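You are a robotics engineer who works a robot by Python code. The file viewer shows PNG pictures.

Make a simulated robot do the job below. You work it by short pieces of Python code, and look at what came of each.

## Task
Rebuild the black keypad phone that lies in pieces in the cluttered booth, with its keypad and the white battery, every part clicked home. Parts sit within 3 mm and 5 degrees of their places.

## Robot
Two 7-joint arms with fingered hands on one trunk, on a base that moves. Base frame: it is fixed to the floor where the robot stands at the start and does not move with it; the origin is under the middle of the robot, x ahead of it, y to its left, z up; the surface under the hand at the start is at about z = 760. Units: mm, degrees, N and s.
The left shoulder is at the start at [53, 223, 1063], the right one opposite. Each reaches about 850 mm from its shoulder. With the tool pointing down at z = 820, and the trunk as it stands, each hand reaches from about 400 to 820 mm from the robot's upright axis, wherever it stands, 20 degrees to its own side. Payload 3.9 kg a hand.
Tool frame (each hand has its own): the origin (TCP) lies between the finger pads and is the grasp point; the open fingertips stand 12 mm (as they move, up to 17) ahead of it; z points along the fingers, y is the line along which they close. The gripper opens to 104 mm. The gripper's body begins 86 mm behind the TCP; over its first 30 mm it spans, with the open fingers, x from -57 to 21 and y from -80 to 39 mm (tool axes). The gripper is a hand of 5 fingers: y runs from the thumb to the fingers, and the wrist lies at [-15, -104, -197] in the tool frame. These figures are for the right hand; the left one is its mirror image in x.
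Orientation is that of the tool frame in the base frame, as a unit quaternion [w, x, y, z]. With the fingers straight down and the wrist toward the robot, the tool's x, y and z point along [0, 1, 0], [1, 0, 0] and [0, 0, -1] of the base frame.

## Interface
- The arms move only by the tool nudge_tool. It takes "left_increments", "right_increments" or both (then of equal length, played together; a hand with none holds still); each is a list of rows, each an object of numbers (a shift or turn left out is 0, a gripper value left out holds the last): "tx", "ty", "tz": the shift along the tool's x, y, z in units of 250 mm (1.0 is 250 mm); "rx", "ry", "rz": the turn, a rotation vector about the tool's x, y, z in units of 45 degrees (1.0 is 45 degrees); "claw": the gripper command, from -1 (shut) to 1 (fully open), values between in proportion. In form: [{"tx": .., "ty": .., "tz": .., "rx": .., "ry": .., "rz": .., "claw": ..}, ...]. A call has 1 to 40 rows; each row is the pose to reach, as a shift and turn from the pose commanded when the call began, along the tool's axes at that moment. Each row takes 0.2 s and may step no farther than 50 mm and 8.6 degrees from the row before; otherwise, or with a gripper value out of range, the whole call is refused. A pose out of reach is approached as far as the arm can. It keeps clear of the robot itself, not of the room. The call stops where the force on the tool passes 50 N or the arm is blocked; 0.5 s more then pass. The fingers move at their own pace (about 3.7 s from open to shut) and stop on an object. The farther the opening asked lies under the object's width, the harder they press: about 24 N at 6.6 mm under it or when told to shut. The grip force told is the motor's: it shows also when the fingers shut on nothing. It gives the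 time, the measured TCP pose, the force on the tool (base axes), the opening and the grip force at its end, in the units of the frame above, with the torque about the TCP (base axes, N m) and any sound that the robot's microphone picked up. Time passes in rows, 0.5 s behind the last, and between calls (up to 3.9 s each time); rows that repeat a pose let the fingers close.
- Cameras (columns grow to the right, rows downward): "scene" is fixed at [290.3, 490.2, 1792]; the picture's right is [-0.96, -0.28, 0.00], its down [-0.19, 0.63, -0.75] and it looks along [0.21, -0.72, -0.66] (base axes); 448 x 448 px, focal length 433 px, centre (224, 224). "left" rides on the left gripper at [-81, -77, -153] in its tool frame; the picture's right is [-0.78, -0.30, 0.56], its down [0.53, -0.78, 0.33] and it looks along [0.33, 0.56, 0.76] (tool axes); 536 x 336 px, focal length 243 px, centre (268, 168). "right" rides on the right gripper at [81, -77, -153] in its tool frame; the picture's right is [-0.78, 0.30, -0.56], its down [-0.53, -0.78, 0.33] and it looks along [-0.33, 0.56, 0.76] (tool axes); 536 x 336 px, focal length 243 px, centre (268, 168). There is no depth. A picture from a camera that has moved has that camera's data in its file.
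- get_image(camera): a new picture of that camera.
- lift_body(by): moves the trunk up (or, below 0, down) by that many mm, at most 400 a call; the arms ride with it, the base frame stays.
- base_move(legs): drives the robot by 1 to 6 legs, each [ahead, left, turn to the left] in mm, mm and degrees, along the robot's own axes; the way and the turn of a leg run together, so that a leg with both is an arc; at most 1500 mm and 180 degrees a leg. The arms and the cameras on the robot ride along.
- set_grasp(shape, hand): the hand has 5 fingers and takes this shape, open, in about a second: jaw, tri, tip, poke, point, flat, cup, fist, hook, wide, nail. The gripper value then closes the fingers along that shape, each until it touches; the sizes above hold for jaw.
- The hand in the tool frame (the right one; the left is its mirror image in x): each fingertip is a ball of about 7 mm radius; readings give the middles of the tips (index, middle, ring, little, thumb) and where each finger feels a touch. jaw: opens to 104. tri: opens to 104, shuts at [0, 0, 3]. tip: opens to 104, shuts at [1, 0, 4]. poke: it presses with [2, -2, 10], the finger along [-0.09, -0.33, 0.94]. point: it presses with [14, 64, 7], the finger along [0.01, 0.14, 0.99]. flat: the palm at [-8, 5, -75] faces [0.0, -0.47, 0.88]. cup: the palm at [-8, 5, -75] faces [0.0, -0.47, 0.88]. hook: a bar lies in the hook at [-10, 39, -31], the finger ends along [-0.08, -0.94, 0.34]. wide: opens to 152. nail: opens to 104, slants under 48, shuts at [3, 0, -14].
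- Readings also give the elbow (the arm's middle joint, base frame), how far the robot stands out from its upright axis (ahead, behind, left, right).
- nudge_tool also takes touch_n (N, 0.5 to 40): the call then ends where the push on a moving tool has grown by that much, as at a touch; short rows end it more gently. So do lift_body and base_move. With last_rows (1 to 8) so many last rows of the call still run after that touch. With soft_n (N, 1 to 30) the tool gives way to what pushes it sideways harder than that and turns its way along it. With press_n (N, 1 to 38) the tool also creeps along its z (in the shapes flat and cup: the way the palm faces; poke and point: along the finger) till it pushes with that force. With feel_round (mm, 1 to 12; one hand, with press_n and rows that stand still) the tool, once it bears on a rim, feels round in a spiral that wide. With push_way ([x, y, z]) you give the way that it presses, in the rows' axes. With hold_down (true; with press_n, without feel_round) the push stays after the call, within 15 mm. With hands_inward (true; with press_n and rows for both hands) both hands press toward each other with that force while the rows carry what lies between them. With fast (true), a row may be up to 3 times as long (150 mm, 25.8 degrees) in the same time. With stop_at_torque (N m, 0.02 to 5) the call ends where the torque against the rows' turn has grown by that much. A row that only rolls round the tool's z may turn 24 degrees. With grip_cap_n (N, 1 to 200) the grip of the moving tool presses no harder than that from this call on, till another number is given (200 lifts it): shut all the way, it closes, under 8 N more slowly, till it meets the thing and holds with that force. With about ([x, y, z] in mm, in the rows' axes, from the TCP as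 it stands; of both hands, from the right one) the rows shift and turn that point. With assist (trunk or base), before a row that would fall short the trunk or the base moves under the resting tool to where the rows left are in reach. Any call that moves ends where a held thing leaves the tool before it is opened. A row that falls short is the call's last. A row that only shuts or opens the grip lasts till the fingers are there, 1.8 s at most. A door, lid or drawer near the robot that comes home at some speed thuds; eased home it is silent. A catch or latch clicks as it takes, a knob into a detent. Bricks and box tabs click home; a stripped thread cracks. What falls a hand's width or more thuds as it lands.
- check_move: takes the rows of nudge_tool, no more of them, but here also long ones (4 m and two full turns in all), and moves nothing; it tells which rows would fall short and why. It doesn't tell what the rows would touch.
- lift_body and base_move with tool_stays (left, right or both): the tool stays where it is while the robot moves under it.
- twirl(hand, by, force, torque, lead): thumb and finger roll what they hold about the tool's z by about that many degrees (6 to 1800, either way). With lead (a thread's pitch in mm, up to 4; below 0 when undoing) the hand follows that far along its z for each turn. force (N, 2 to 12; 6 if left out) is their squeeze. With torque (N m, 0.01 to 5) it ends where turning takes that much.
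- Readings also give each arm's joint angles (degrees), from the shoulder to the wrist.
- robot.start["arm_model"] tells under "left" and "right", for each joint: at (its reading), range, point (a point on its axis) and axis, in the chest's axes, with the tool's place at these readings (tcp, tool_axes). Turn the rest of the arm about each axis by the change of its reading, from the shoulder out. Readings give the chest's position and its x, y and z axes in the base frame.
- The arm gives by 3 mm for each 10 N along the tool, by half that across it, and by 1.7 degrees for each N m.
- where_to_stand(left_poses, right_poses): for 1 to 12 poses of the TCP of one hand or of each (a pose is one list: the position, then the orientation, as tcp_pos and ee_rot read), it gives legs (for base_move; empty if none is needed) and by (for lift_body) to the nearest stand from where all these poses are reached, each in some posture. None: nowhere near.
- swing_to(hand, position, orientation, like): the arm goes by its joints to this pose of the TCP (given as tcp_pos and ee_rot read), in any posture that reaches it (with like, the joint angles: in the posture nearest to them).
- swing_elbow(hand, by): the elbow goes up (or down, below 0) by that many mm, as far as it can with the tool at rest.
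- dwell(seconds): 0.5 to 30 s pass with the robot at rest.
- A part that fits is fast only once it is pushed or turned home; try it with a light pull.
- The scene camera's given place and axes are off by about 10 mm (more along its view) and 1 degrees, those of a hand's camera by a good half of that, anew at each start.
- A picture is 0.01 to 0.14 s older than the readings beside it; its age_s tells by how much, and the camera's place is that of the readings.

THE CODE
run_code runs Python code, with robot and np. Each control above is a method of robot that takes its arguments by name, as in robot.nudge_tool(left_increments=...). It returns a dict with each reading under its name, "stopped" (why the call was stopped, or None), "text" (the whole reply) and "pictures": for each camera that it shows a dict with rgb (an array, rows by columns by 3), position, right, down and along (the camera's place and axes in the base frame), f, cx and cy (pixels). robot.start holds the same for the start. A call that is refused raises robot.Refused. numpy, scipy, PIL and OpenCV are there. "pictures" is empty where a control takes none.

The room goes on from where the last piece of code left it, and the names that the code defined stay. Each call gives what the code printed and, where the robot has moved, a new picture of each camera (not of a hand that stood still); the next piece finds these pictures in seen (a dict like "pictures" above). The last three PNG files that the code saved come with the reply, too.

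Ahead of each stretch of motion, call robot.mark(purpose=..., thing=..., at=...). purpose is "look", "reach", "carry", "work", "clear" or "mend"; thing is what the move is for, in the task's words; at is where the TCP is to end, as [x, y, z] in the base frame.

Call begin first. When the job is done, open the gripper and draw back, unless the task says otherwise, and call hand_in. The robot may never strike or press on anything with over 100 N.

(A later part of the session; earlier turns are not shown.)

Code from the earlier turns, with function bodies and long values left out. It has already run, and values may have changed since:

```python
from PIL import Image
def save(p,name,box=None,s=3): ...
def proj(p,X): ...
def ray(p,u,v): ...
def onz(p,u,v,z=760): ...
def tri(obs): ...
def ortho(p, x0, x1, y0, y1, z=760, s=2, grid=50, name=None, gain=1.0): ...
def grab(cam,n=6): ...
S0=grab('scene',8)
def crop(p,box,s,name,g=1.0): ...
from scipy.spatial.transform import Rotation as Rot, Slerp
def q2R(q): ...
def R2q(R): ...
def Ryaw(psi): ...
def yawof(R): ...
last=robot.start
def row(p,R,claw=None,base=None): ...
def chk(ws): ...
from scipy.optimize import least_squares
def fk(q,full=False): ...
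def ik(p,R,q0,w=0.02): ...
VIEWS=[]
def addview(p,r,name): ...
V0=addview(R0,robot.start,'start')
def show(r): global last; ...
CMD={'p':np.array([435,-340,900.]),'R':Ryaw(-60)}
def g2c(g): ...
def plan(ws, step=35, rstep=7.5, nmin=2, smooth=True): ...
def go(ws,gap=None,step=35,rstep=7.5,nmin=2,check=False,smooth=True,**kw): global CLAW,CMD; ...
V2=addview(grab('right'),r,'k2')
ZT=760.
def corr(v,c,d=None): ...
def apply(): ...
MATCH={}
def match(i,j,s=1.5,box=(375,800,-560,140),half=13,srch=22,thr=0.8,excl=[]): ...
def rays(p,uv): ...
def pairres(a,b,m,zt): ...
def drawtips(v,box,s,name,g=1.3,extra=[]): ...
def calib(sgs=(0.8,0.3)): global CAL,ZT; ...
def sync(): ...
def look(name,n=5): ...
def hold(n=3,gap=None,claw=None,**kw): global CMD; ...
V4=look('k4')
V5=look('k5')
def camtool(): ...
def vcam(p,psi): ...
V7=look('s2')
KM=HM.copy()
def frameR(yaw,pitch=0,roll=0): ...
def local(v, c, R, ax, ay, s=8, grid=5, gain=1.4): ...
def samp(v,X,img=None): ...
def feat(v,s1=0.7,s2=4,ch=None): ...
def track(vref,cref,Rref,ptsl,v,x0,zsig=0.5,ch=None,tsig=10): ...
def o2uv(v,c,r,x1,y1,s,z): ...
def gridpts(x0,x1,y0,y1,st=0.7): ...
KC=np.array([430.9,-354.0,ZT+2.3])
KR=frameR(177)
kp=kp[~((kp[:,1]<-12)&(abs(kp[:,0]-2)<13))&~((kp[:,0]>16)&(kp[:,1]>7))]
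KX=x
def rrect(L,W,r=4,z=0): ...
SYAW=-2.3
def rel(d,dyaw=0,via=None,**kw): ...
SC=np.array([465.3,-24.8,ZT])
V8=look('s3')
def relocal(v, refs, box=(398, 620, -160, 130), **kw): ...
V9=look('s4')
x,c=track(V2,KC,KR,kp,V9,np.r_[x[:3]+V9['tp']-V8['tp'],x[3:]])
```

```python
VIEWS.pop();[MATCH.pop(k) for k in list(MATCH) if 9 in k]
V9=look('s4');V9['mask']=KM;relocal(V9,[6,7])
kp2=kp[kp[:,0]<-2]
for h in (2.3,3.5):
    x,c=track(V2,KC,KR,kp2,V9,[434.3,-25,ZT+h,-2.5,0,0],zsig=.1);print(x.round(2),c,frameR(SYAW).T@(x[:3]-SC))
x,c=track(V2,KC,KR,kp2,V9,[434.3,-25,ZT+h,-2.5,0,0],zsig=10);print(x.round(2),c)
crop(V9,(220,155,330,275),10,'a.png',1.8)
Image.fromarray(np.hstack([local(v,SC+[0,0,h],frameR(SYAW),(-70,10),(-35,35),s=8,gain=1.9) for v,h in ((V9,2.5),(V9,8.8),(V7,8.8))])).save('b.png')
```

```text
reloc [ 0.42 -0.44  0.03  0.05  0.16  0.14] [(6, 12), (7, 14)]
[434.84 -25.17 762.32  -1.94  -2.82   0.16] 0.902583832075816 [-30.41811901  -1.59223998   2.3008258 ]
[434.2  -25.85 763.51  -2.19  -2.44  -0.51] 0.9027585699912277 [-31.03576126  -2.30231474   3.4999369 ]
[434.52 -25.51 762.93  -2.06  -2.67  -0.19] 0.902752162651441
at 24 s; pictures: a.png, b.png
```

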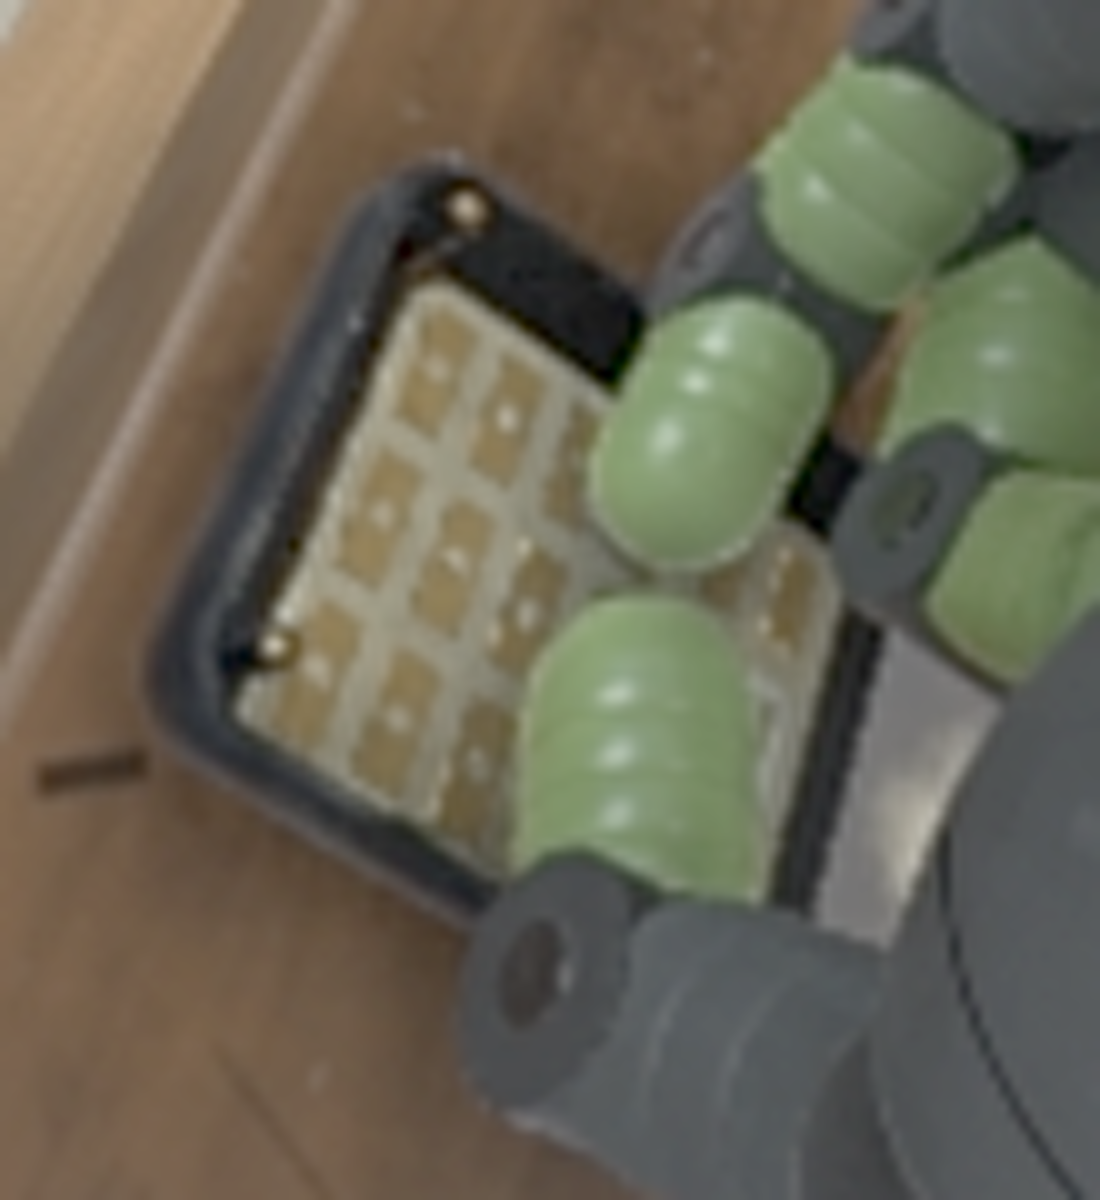

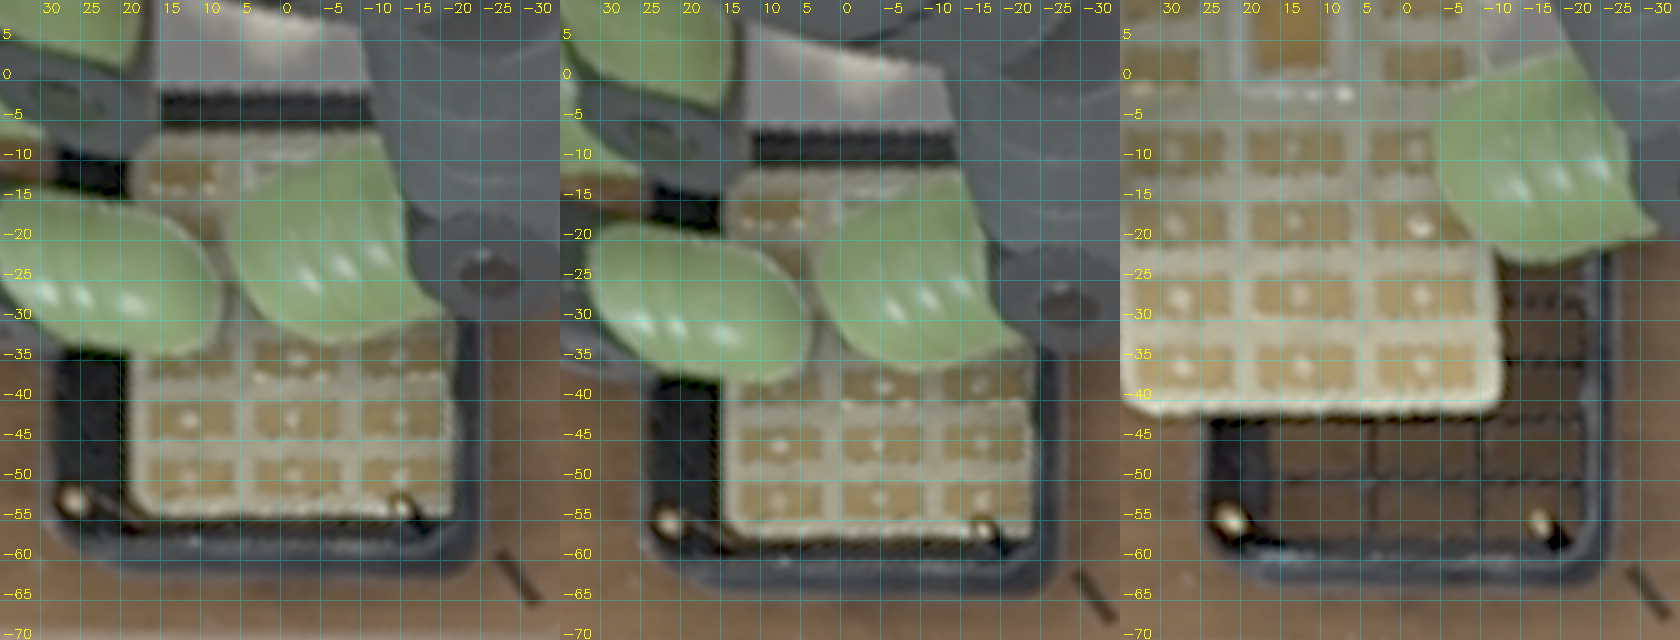

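```python
robot.mark(purpose='work',thing='keypad',at=[436.5,-24.5,757])
CMD['R']=q2R(last['right_ee_rot'])
r=go([([436.5,-24.5,759.5],88)],nmin=6,press_n=7)
V10=look('s5');V10['mask']=KM;relocal(V10,[6,7])
kp3=kp[kp[:,0]<-8]
for h in (2.3,3.5):
    x,c=track(V2,KC,KR,kp3,V10,[434.3,-25,ZT+h,-2.5,0,0],zsig=.1,tsig=1);print(x.round(2),c,frameR(SYAW).T@(x[:3]-SC))
Image.fromarray(np.hstack([local(v,SC+[0,0,h],frameR(SYAW),(-70,10),(-35,35),s=8,gain=1.9) for v,h in ((V9,2.5),(V10,2.5))])).save('b.png')
```

```text
stopped: None | t 26.1 tcp [438.1, -22.6, 756.9] yaw 87.8 zdir [ 0.002  0.002 -1.   ] F [-0.6, -0.4, 7.9] M [-0.07, 0.05, -0.02] gap 0.0 grip 4.9
    right_fingertips: [[4.4, 3.5, -14.3], [-9.2, -3.2, -56.2], [-24.6, -6.0, -63.5], [-35.8, -6.1, -68.7], [2.8, -7.6, -15.5]]
    right_touch: [[3.1, 25.4, -12.9], -, -, -, [2.9, -10.9, -13.2]]
    right_joint angles: [97.4, 34.7, -107.8, 104.5, 100.7, -37.5, -27.1]
    right_elbow: [333.7, -392.3, 1050.3]
    right joints allow a turn about the tool's z of: [10.0, -160.0]
    trunk travel left (down, up): [-185.0, 207.0]
    robot x, y, heading: [-1.5, 0.7, 0.1]
    chest position: [16.0, -0.3, 1067.7]
    left [573.9, 190.6, 985.9] [0.4, -0.6, -0.5]
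reloc [ 0.33  0.2  -0.3  -0.05  0.11  0.02] [(6, 10), (7, 16)]
[435.21 -23.81 762.32  -3.06  -0.48  -0.27] 0.8558759234236775 [-30.1080402   -0.2213071    2.30132218]
[434.58 -24.47 763.51  -3.17  -0.54  -0.45] 0.8565320705277257 [-30.70630939  -0.9066015    3.49760785]
at 26 s; pictures: scene, right, b.png
```

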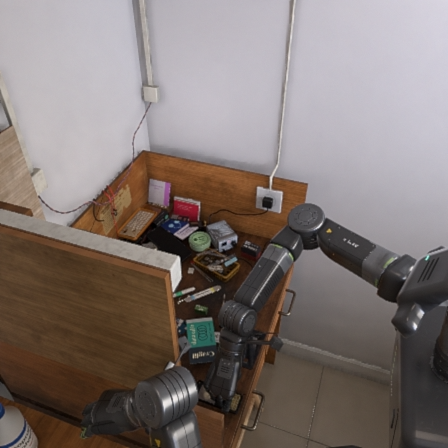

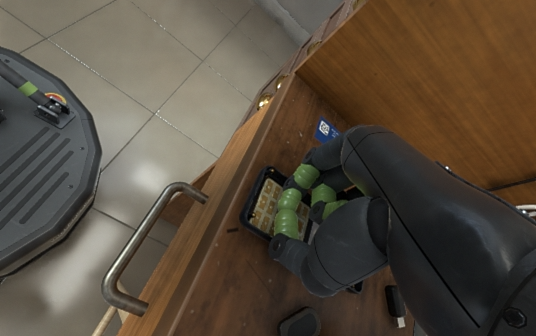

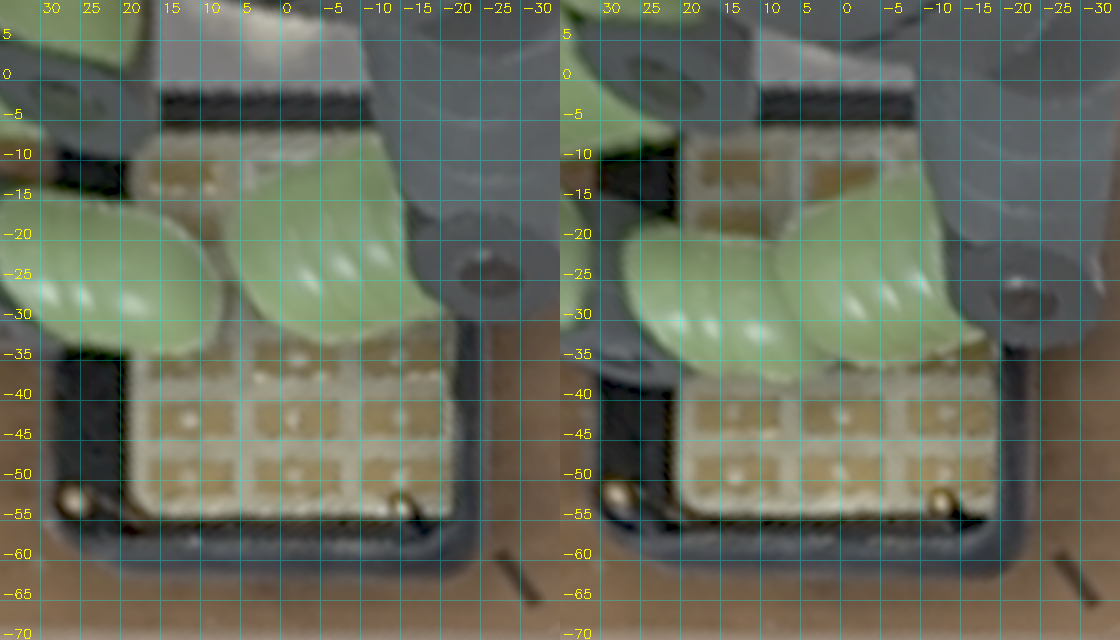

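```python
r=go([([437,-22,787],88)],step=15)
r=robot.set_grasp(shape='poke',hand='right');show(r)
V11=look('s6');V11['mask']=KM;relocal(V11,[6,7])
crop(V11,(200,145,330,285),8,'a.png',1.8)
for h in (2.3,3.5):
    x,c=track(V2,KC,KR,kp3,V11,[434.3,-25,ZT+h,-2.5,0,0],zsig=.1,tsig=1);print(x.round(2),c,frameR(SYAW).T@(x[:3]-SC))
```

```text
stopped: None | t 27.4 tcp [437.1, -23.1, 783.0] yaw 87.9 zdir [-0.002  0.    -1.   ] F [-0.4, 0.4, -0.3] M [0.02, -0.02, -0.03] gap 0.0 grip 2.7
    right_fingertips: [[4.4, 2.2, -13.6], [-9.2, -3.4, -56.3], [-25.2, -3.9, -63.5], [-35.8, -6.1, -68.7], [2.8, -7.6, -15.5]]
    right_joint angles: [99.7, 35.6, -105.9, 106.3, 102.1, -40.3, -25.8]
    right_elbow: [330.0, -398.5, 1060.8]
    right joints allow a turn about the tool's z of: [10.0, -160.0]
    trunk travel left (down, up): [-185.0, 207.0]
    robot x, y, heading: [-1.5, 0.7, 0.1]
    chest position: [15.9, 1.1, 1068.6]
    left [574.2, 190.8, 986.1] [-0.7, -0.5, -0.5]
stopped: None | t 29.0 tcp [437.1, -23.5, 783.0] yaw 87.9 zdir [-0.002  0.    -1.   ] F [0.2, 0.1, -0.7] M [0.0, -0.02, -0.01] gap 0.0 grip 0.2
    right_fingertips: [[2.0, 4.3, 4.3], [-10.2, -3.2, -41.0], [-25.4, -7.3, -51.0], [-38.3, -9.0, -55.1], [11.0, 0.8, -39.8]]
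    right_joint angles: [99.7, 35.7, -105.9, 106.3, 102.1, -40.3, -25.9]
    right_elbow: [330.2, -397.0, 1058.8]
    trunk travel left (down, up): [-185.0, 207.0]
    robot x, y, heading: [-1.5, 0.7, 0.1]
    chest position: [15.9, 1.0, 1068.6]
    left [574.1, 190.6, 986.1] [0.3, -0.2, 0.1]
reloc [-0.2   0.04 -0.38  0.04 -0.06  0.05] [(6, 15), (7, 19)]
[434.32 -21.76 762.32   2.06  -0.2    0.34] 0.5322587481945084 [-31.08196353   1.79761567   2.30153058]
[433.82 -22.35 763.52   2.    -0.24   0.27] 0.5337194340522997 [-31.55330642   1.18831042   3.5015357 ]
at 29 s; pictures: scene, right, a.png
```

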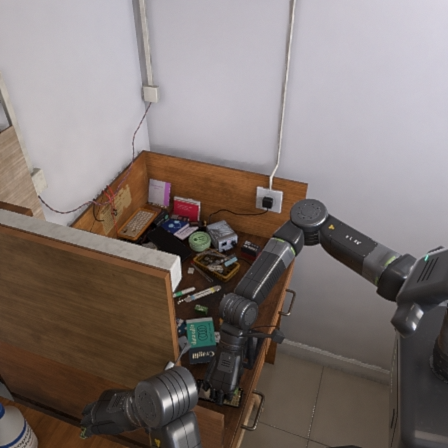

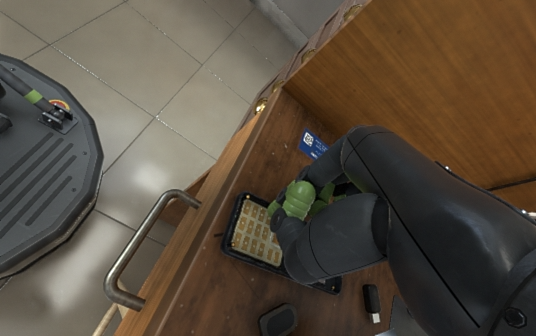

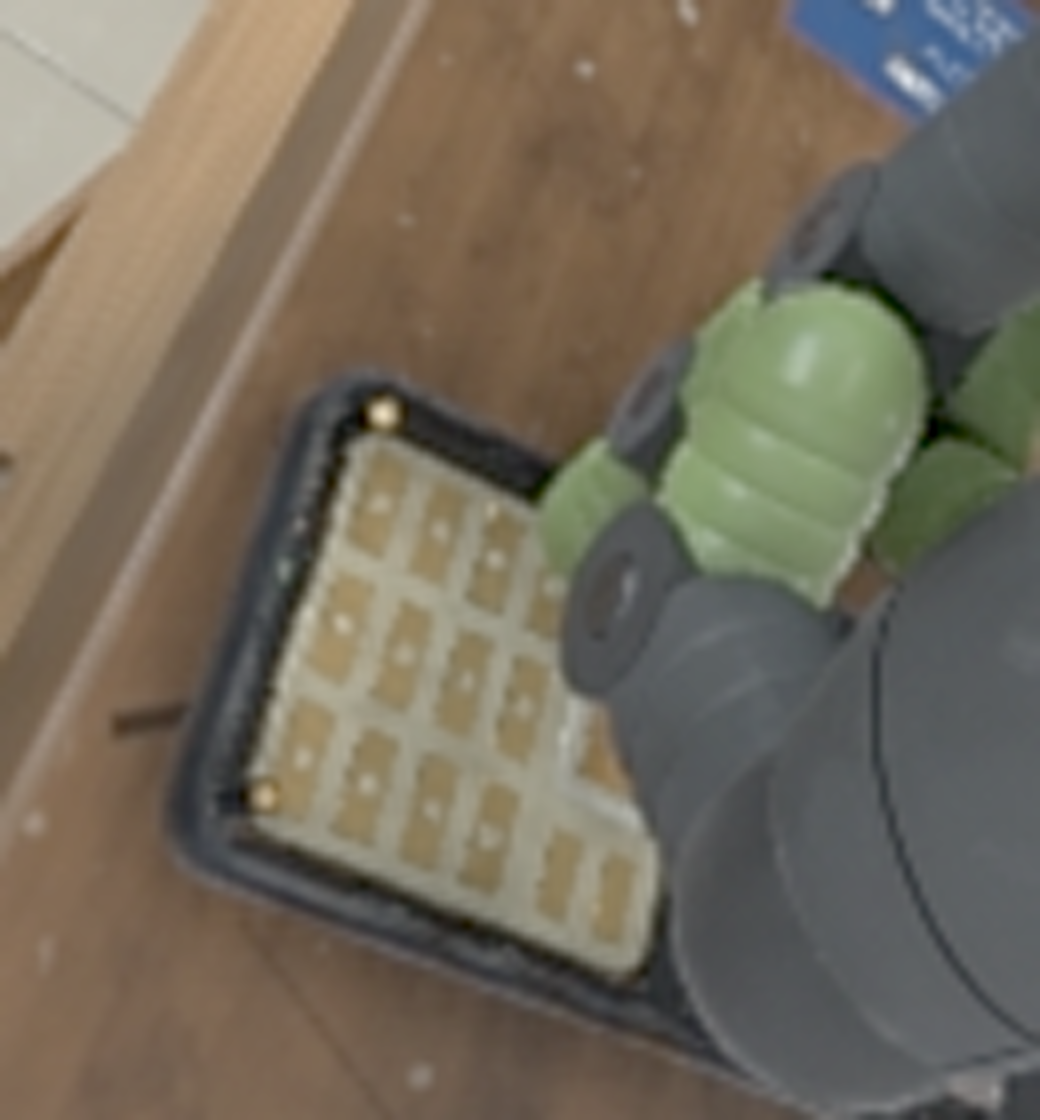

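```python
Image.fromarray(np.hstack([ortho(V11,390,545,-75,25,z=ZT+h,s=6,grid=10,gain=1.8) for h in (2.5,8.8)])).save('b.png')
```

```text
at 29 s; pictures: b.png
```

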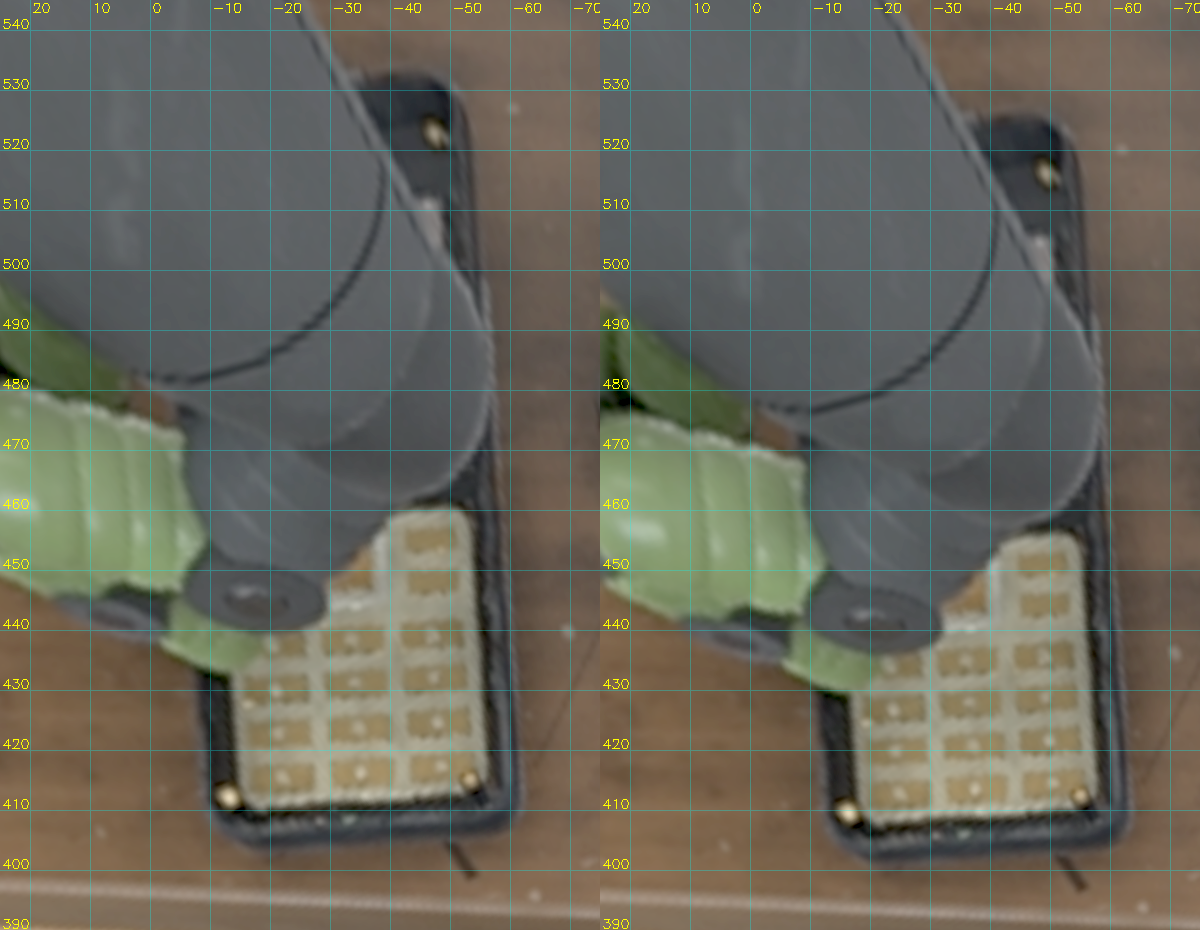

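```python
sync()
r=go([([437.8,-38.5,783],88),([437.8,-38.5,777.5],88)],step=8)
r=hold(6,press_n=9,push_way=[0,0,1])
V12=look('s7');V12['mask']=KM;relocal(V12,[11])
Image.fromarray(np.hstack([ortho(v,390,480,-75,5,z=ZT+2.9,s=8,grid=10,gain=1.8) for v in (V11,V12)])).save('b.png')
```

```text
stopped: None | t 30.3 tcp [434.8, -39.4, 776.8] yaw 87.9 zdir [-0.002  0.    -1.   ] F [0.3, -0.5, -0.5] M [0.02, 0.01, 0.01] gap 0.0 grip 0.1
    right_fingertips: [[1.6, -1.6, 2.4], [-9.1, -4.2, -46.5], [-25.1, -7.4, -54.4], [-36.4, -7.9, -60.9], [6.0, -3.5, -41.6]]
    right_joint angles: [98.7, 38.1, -105.6, 106.7, 102.6, -40.8, -28.4]
    right_elbow: [321.6, -411.3, 1055.5]
    right joints allow a turn about the tool's z of: [10.0, -160.0]
    trunk travel left (down, up): [-185.0, 207.0]
    robot x, y, heading: [-1.5, 0.7, 0.1]
    chest position: [15.9, 1.0, 1068.6]
    left [574.2, 190.7, 986.0] [-0.4, 0.1, -0.7]
stopped: None | t 31.6 tcp [436.3, -37.6, 773.6] yaw 87.9 zdir [ 0.     0.006 -1.   ] F [-0.2, 0.4, 8.2] M [0.04, 0.04, 0.04] gap 0.0 grip 0.0
    right_mean force: [0.37, 0.42, 6.09]
    right_fingertips: [[3.2, -1.2, 2.0], [-9.1, -4.2, -46.5], [-25.1, -7.4, -54.4], [-36.4, -7.9, -60.9], [6.0, -3.5, -41.6]]
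    right_touch: [[5.8, 2.2, 9.8], -, -, -, -]
    right_joint angles: [97.9, 37.8, -105.6, 106.2, 102.2, -40.3, -28.7]
    right_elbow: [324.6, -408.3, 1053.4]
    right joints allow a turn about the tool's z of: [10.0, -160.0]
    trunk travel left (down, up): [-185.0, 207.0]
    robot x, y, heading: [-1.5, 0.7, 0.1]
    chest position: [13.9, -0.5, 1068.2]
    left [573.9, 190.9, 985.8] [0.0, -0.1, -0.5]
reloc [ 0.19 -0.14  0.16 -0.03  0.05  0.  ] [(11, 20)]
at 32 s; pictures: scene, right, b.png
```

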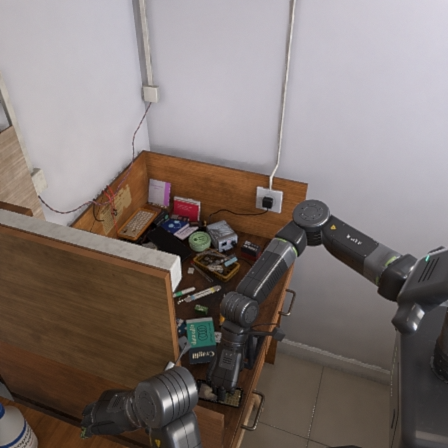

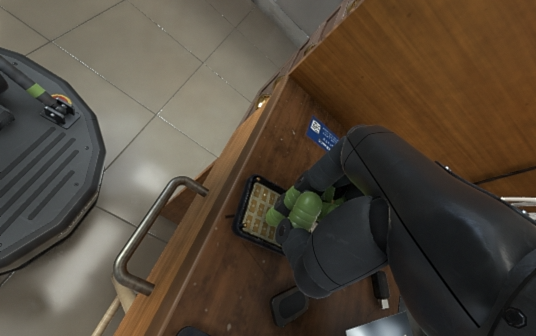

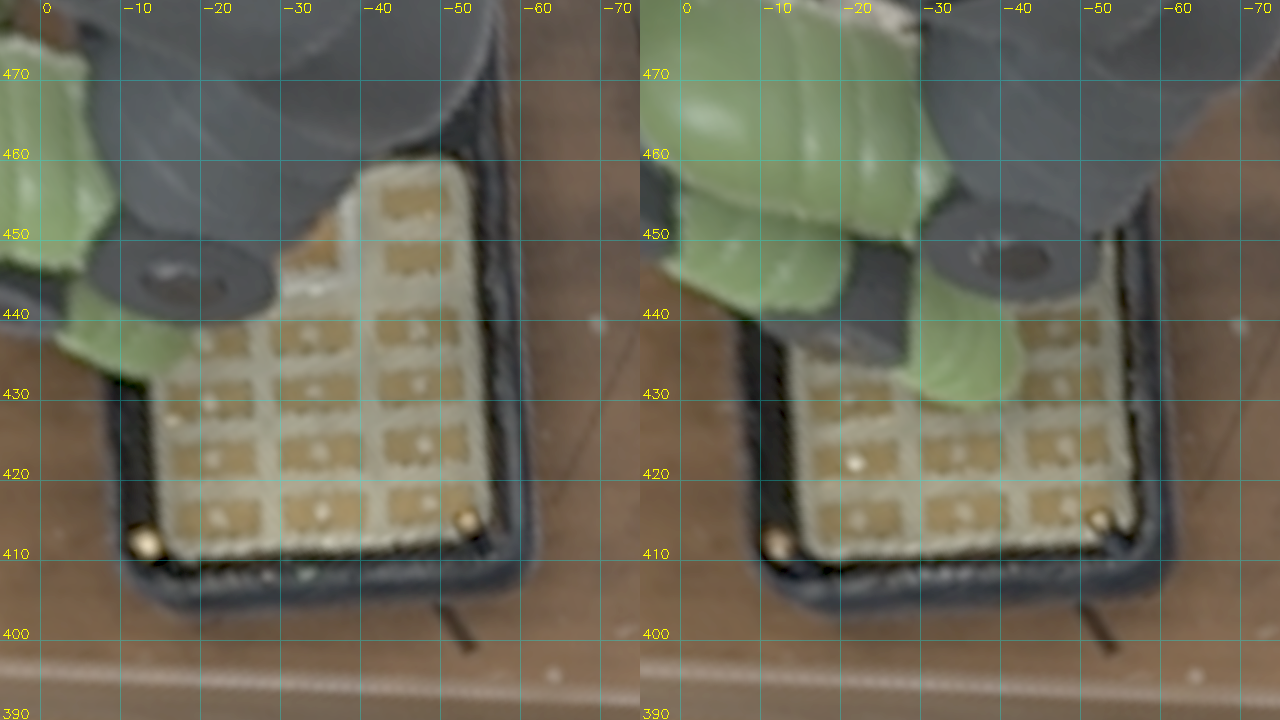

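```python
r=rel([0,-2.5,0],nmin=7,press_n=14,push_way=[0,0,1])
print(r.keys())
V13=look('s8');V13['mask']=KM;relocal(V13,[11])
Image.fromarray(np.hstack([ortho(v,390,480,-75,5,z=ZT+2.9,s=8,grid=10,gain=1.8) for v in (V12,V13)])).save('b.png')
```

```text
stopped: None | t 33.5 tcp [436.5, -39.1, 773.2] yaw 88.1 zdir [ 0.     0.008 -1.   ] F [-1.7, -0.3, 15.4] M [0.08, 0.11, -0.01] gap 0.0 grip 0.2
    right_fingertips: [[1.4, -0.8, 3.2], [-9.1, -4.2, -46.5], [-25.1, -7.4, -54.4], [-36.4, -7.9, -60.9], [6.0, -3.5, -41.6]]
    right_touch: [[5.3, 4.1, 10.6], -, -, -, -]
    right_joint angles: [97.7, 38.2, -105.3, 106.2, 102.5, -40.4, -29.3]
    right_elbow: [324.4, -407.2, 1054.0]
    right joints allow a turn about the tool's z of: [10.0, -160.0]
    trunk travel left (down, up): [-185.0, 207.0]
    robot x, y, heading: [-1.5, 0.7, 0.1]
    chest position: [15.8, -0.4, 1067.6]
    left [573.5, 190.7, 986.5] [0.3, 0.2, 0.0]
dict_keys(['stopped', 'text', 'clock', 'left_tcp_pos', 'left_ee_rot', 'left_ft_force', 'left_moment', 'left_finger_gap', 'left_grip_force', 'left_shape', 'left_fingertips', 'left_joint angles', 'left_elbow', 'right_tcp_pos', 'right_ee_rot', 'right_ft_force', 'right_moment', 'right_finger_gap', 'right_grip_force', 'right_shape', 'right_fingertips', 'right_touch', 'right_joint angles', 'right_elbow', "right joints allow a turn about the tool's z of", 'trunk travel left (down, up)', 'robot x, y, heading', 'stands out', 'chest position', 'chest axes', 'pictures'])
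reloc [-0.3  -0.01  0.29 -0.04 -0.13  0.03] [(11, 20)]
at 34 s; pictures: scene, b.png
```

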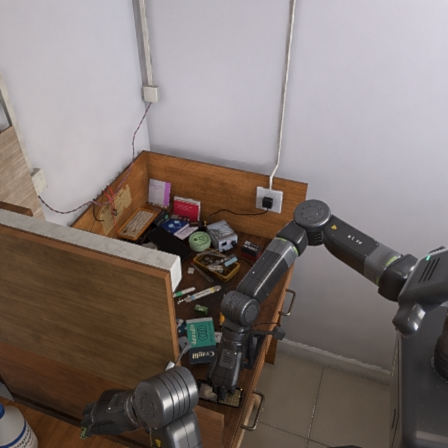

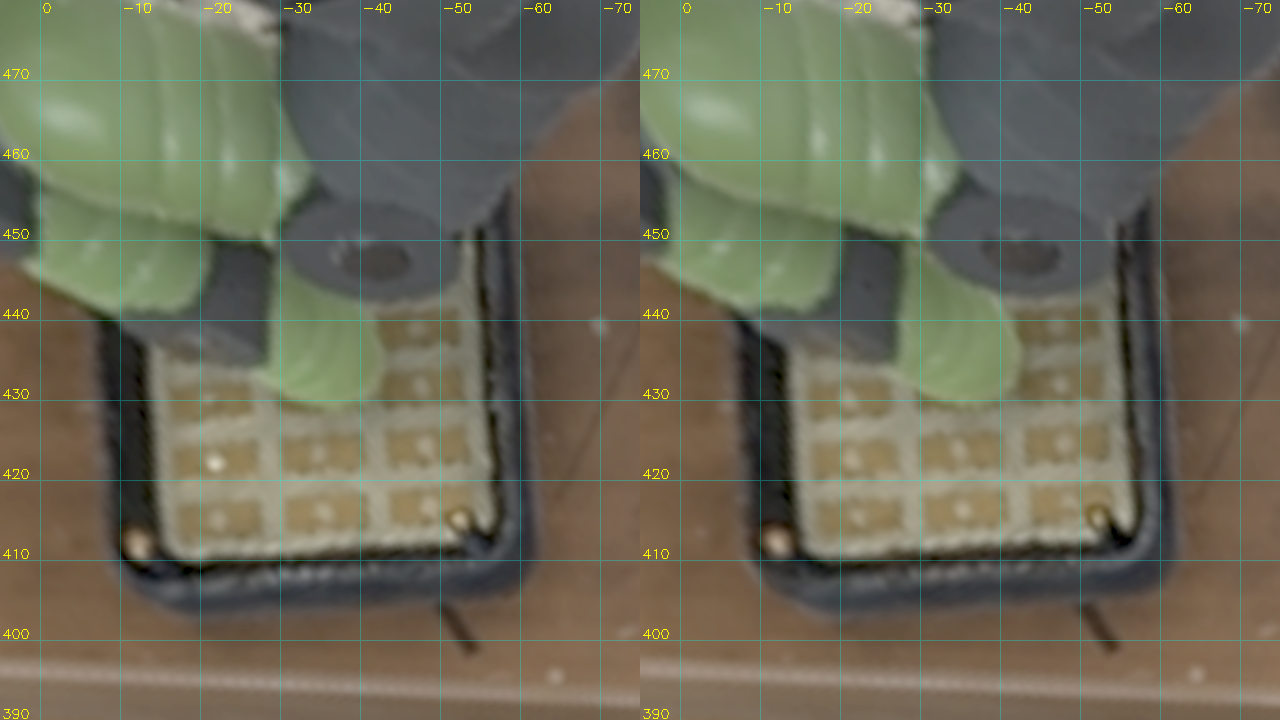

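```python
ortho(V0,570,760,-270,-90,z=ZT+3,s=6,grid=10,gain=1.6,name='a.png')
# scene camera correction from desk points
S1=grab('scene',4)
S0['raw']={k:np.array(S0[k]) for k in('position','right','down','along')}
sc=lambda u,v:(165+u/9,280+v/9); rc=lambda u,v:(u/6,90+v/6)
prs=[(sc(908,191),rc(1244,1172),2.3),(sc(724,722),rc(538,805),2),(sc(398,1028),rc(235,352),1),(sc(534,125),rc(1385,765),2),(sc(515,835),rc(460,530),3),(sc(430,88),(726/3,609/3),1),(sc(252,160),(697/3,519/3),1),(sc(585,582),rc(808,688),3)]
Xs=np.array([onz(V0,*b,ZT+h) for a,b,h in prs]);U=np.array([a for a,b,h in prs])
s=least_squares(lambda c:np.r_[((proj(corr(S0,c),Xs)-U)/.5).ravel(),c[:3]/10,c[3:]/1],np.zeros(6));print(s.x.round(2),(s.fun[:-6]*.5).round(1));SCAL=s.x;S0.update(corr(S0,SCAL))
for a,b in [(sc(228,755),rc(600,198)),(sc(480,727),rc(532,455)),(sc(188,358),rc(1150,345)),(sc(420,333),rc(1133,565)),(sc(460,585),rc(745,485)),(sc(215,612),rc(795,238)),(sc(132,458),rc(1082,308))]:
    print(tri([(S0,*a),(V0,*b)]))
go([([437,-39,850],88),([660,-203,850],80),([660,-203,755],80)],check=True)
```

```text
[ 2.7  -6.39  6.57  0.26 -0.56 -0.46] [ 0.3  0.2  0.1  0.   0.4 -0.2  0.   0.8 -0.2  0.2 -0.1 -0.3 -0.3 -0.1
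 -0.2 -0.6]
(array([550.66048761, -67.10156556, 802.65203095]), [array([-0.2, -0.2]), array([-0.4,  0.3])])
(array([485.42059194, -96.65816571, 802.40192421]), [array([-0.2, -0.1]), array([-0.4,  0.4])])
(array([ 614.12310931, -200.63499152,  788.48173716]), [array([0.1, 0.1]), array([ 0.1, -0.1])])
(array([ 548.09947039, -232.25899645,  787.18889509]), [array([0.1, 0.1]), array([ 0.1, -0.1])])
(array([ 504.10609707, -137.2667763 ,  805.55475985]), [array([-0.1, -0. ]), array([-0.1,  0.1])])
(array([ 569.4058118 , -107.42023129,  806.02221597]), [array([-0.1, -0.1]), array([-0.2,  0.2])])
(array([ 625.78060385, -177.25198388,  762.92652094]), [array([-0., -0.]), array([-0.,  0.])])
15 every row is in reach
right fingertips at the last pose, as now bent (base frame): [[657.0, -205.0, 745.0], [667.0, -211.0, 795.0], [683.0, -217.0, 803.0], [694.0, -220.0, 809.0], [653.0, -207.0, 789.0]]
at 34 s; pictures: scene, a.png
```

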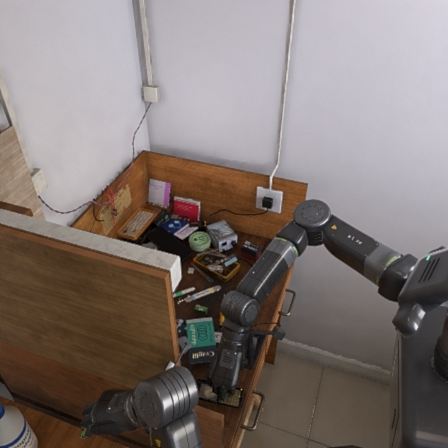

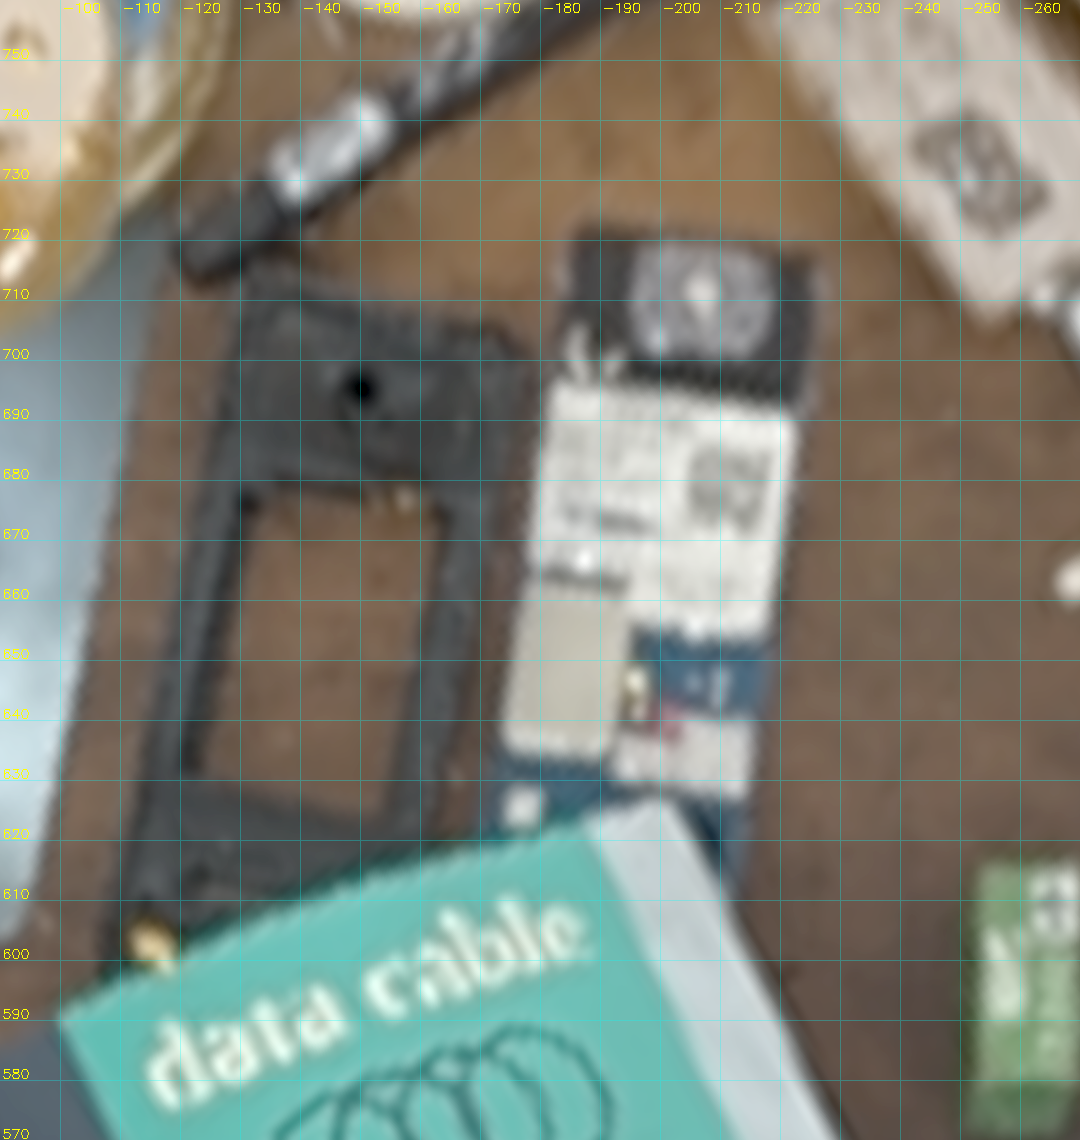

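```python
def Rt(psi,tilt): return Ryaw(psi)@Rot.from_euler('x',-tilt,degrees=True).as_matrix()
Rp=Rt(55,22);print('finger dir',Rp@[-0.09,-0.33,0.94],'wrist',Rp@[-15,-104,-197])
for p,a in [([664,-213,748],78),([670,-215,748],80),([680,-215,748],80),([690,-210,775],62)]:
    print(p,a);go([([437,-39,850],88),([660,-203,850],80),(p,a)],check=True)
TIP=np.array([2,-1.3,2.6])
t=np.array([672,-198,771])-Rp@TIP
go([([437,-39,850],88),(t+[-40,10,70],Rp),(t,Rp),(t+[0,-20,-3],Rp)],check=True)
```

```text
finger dir [ 0.1001997  -0.01381021 -0.995173  ] wrist [ -85.34955013 -148.04349182  143.69613363]
[664, -213, 748] 78
15 every row is in reach
right fingertips at the last pose, as now bent (base frame): [[661.0, -215.0, 738.0], [671.0, -221.0, 788.0], [686.0, -228.0, 796.0], [698.0, -231.0, 802.0], [657.0, -217.0, 782.0]]
[670, -215, 748] 80
15 every row is in reach
right fingertips at the last pose, as now bent (base frame): [[667.0, -217.0, 738.0], [677.0, -223.0, 788.0], [693.0, -229.0, 796.0], [704.0, -232.0, 802.0], [663.0, -219.0, 782.0]]
[680, -215, 748] 80
15 right hand would fall short: row 14, 15 (row 14: the arm is stretched; short by 7.0 mm and 0.0 degrees; the last pose is in reach with the trunk moved by -100.0 mm; with assist the robot looks for a place from which the rows are in reach)
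right fingertips at the last pose, as now bent (base frame): [[677.0, -217.0, 738.0], [687.0, -223.0, 788.0], [703.0, -229.0, 796.0], [714.0, -232.0, 802.0], [673.0, -220.0, 782.0]]
[690, -210, 775] 62
14 every row is in reach
right fingertips at the last pose, as now bent (base frame): [[688.0, -212.0, 765.0], [695.0, -220.0, 815.0], [708.0, -231.0, 823.0], [718.0, -237.0, 830.0], [683.0, -212.0, 809.0]]
14 every row is in reach
right fingertips at the last pose, as now bent (base frame): [[672.0, -220.0, 762.0], [668.0, -244.0, 806.0], [678.0, -258.0, 813.0], [686.0, -268.0, 818.0], [658.0, -233.0, 801.0]]
at 34 s; pictures: scene
```

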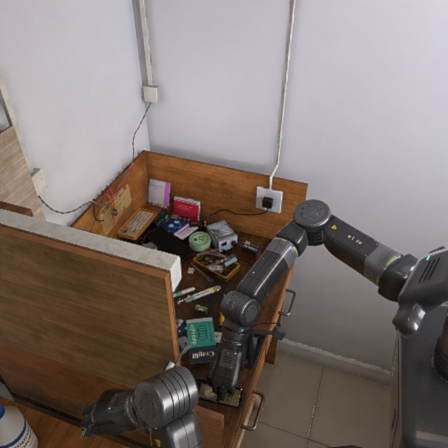

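```python
robot.mark(purpose='reach',thing='phone board',at=[float(k) for k in t])
sync()
r=go([([436.5,-39,800],88),([460,-60,855],84),([620,-175,860],Rt(62,17)),(t+[-4,0,45],Rp)],step=40)
V14=look('b1');V14['mask']=KM;relocal(V14,[0,1],box=(450,800,-400,-60))
crop(V14,(0,0,536,336),3,'a.png',1.3)
ortho(V14,570,760,-280,-90,z=ZT+3,s=6,grid=10,gain=1.6,name='b.png');
```

```text
stopped: None | t 36.2 tcp [668.0, -202.7, 813.2] yaw 54.9 zdir [ 0.215  0.31  -0.926] F [-0.3, -0.4, 0.0] M [0.01, 0.01, -0.02] gap 0.0 grip 0.0
    right_fingertips: [[1.6, 1.2, 2.4], [-9.1, -4.2, -46.5], [-25.1, -7.4, -54.4], [-36.4, -7.9, -60.9], [6.0, -3.5, -41.6]]
    right_joint angles: [83.3, 44.3, -81.9, 65.2, 130.2, -39.8, -60.8]
    right_elbow: [292.3, -439.8, 995.2]
    right joints allow a turn about the tool's z of: [20.0, -40.0]
    trunk travel left (down, up): [-185.0, 207.0]
    robot x, y, heading: [-1.5, 0.7, 0.1]
    chest position: [16.5, -1.6, 1067.1]
    left [573.5, 188.4, 987.2] [0.0, -0.3, 0.5]
reloc [-0.63 -0.32  0.04  0.1  -0.21  0.08] [(0, 8)]
at 36 s; pictures: scene, right, a.png, b.png
```

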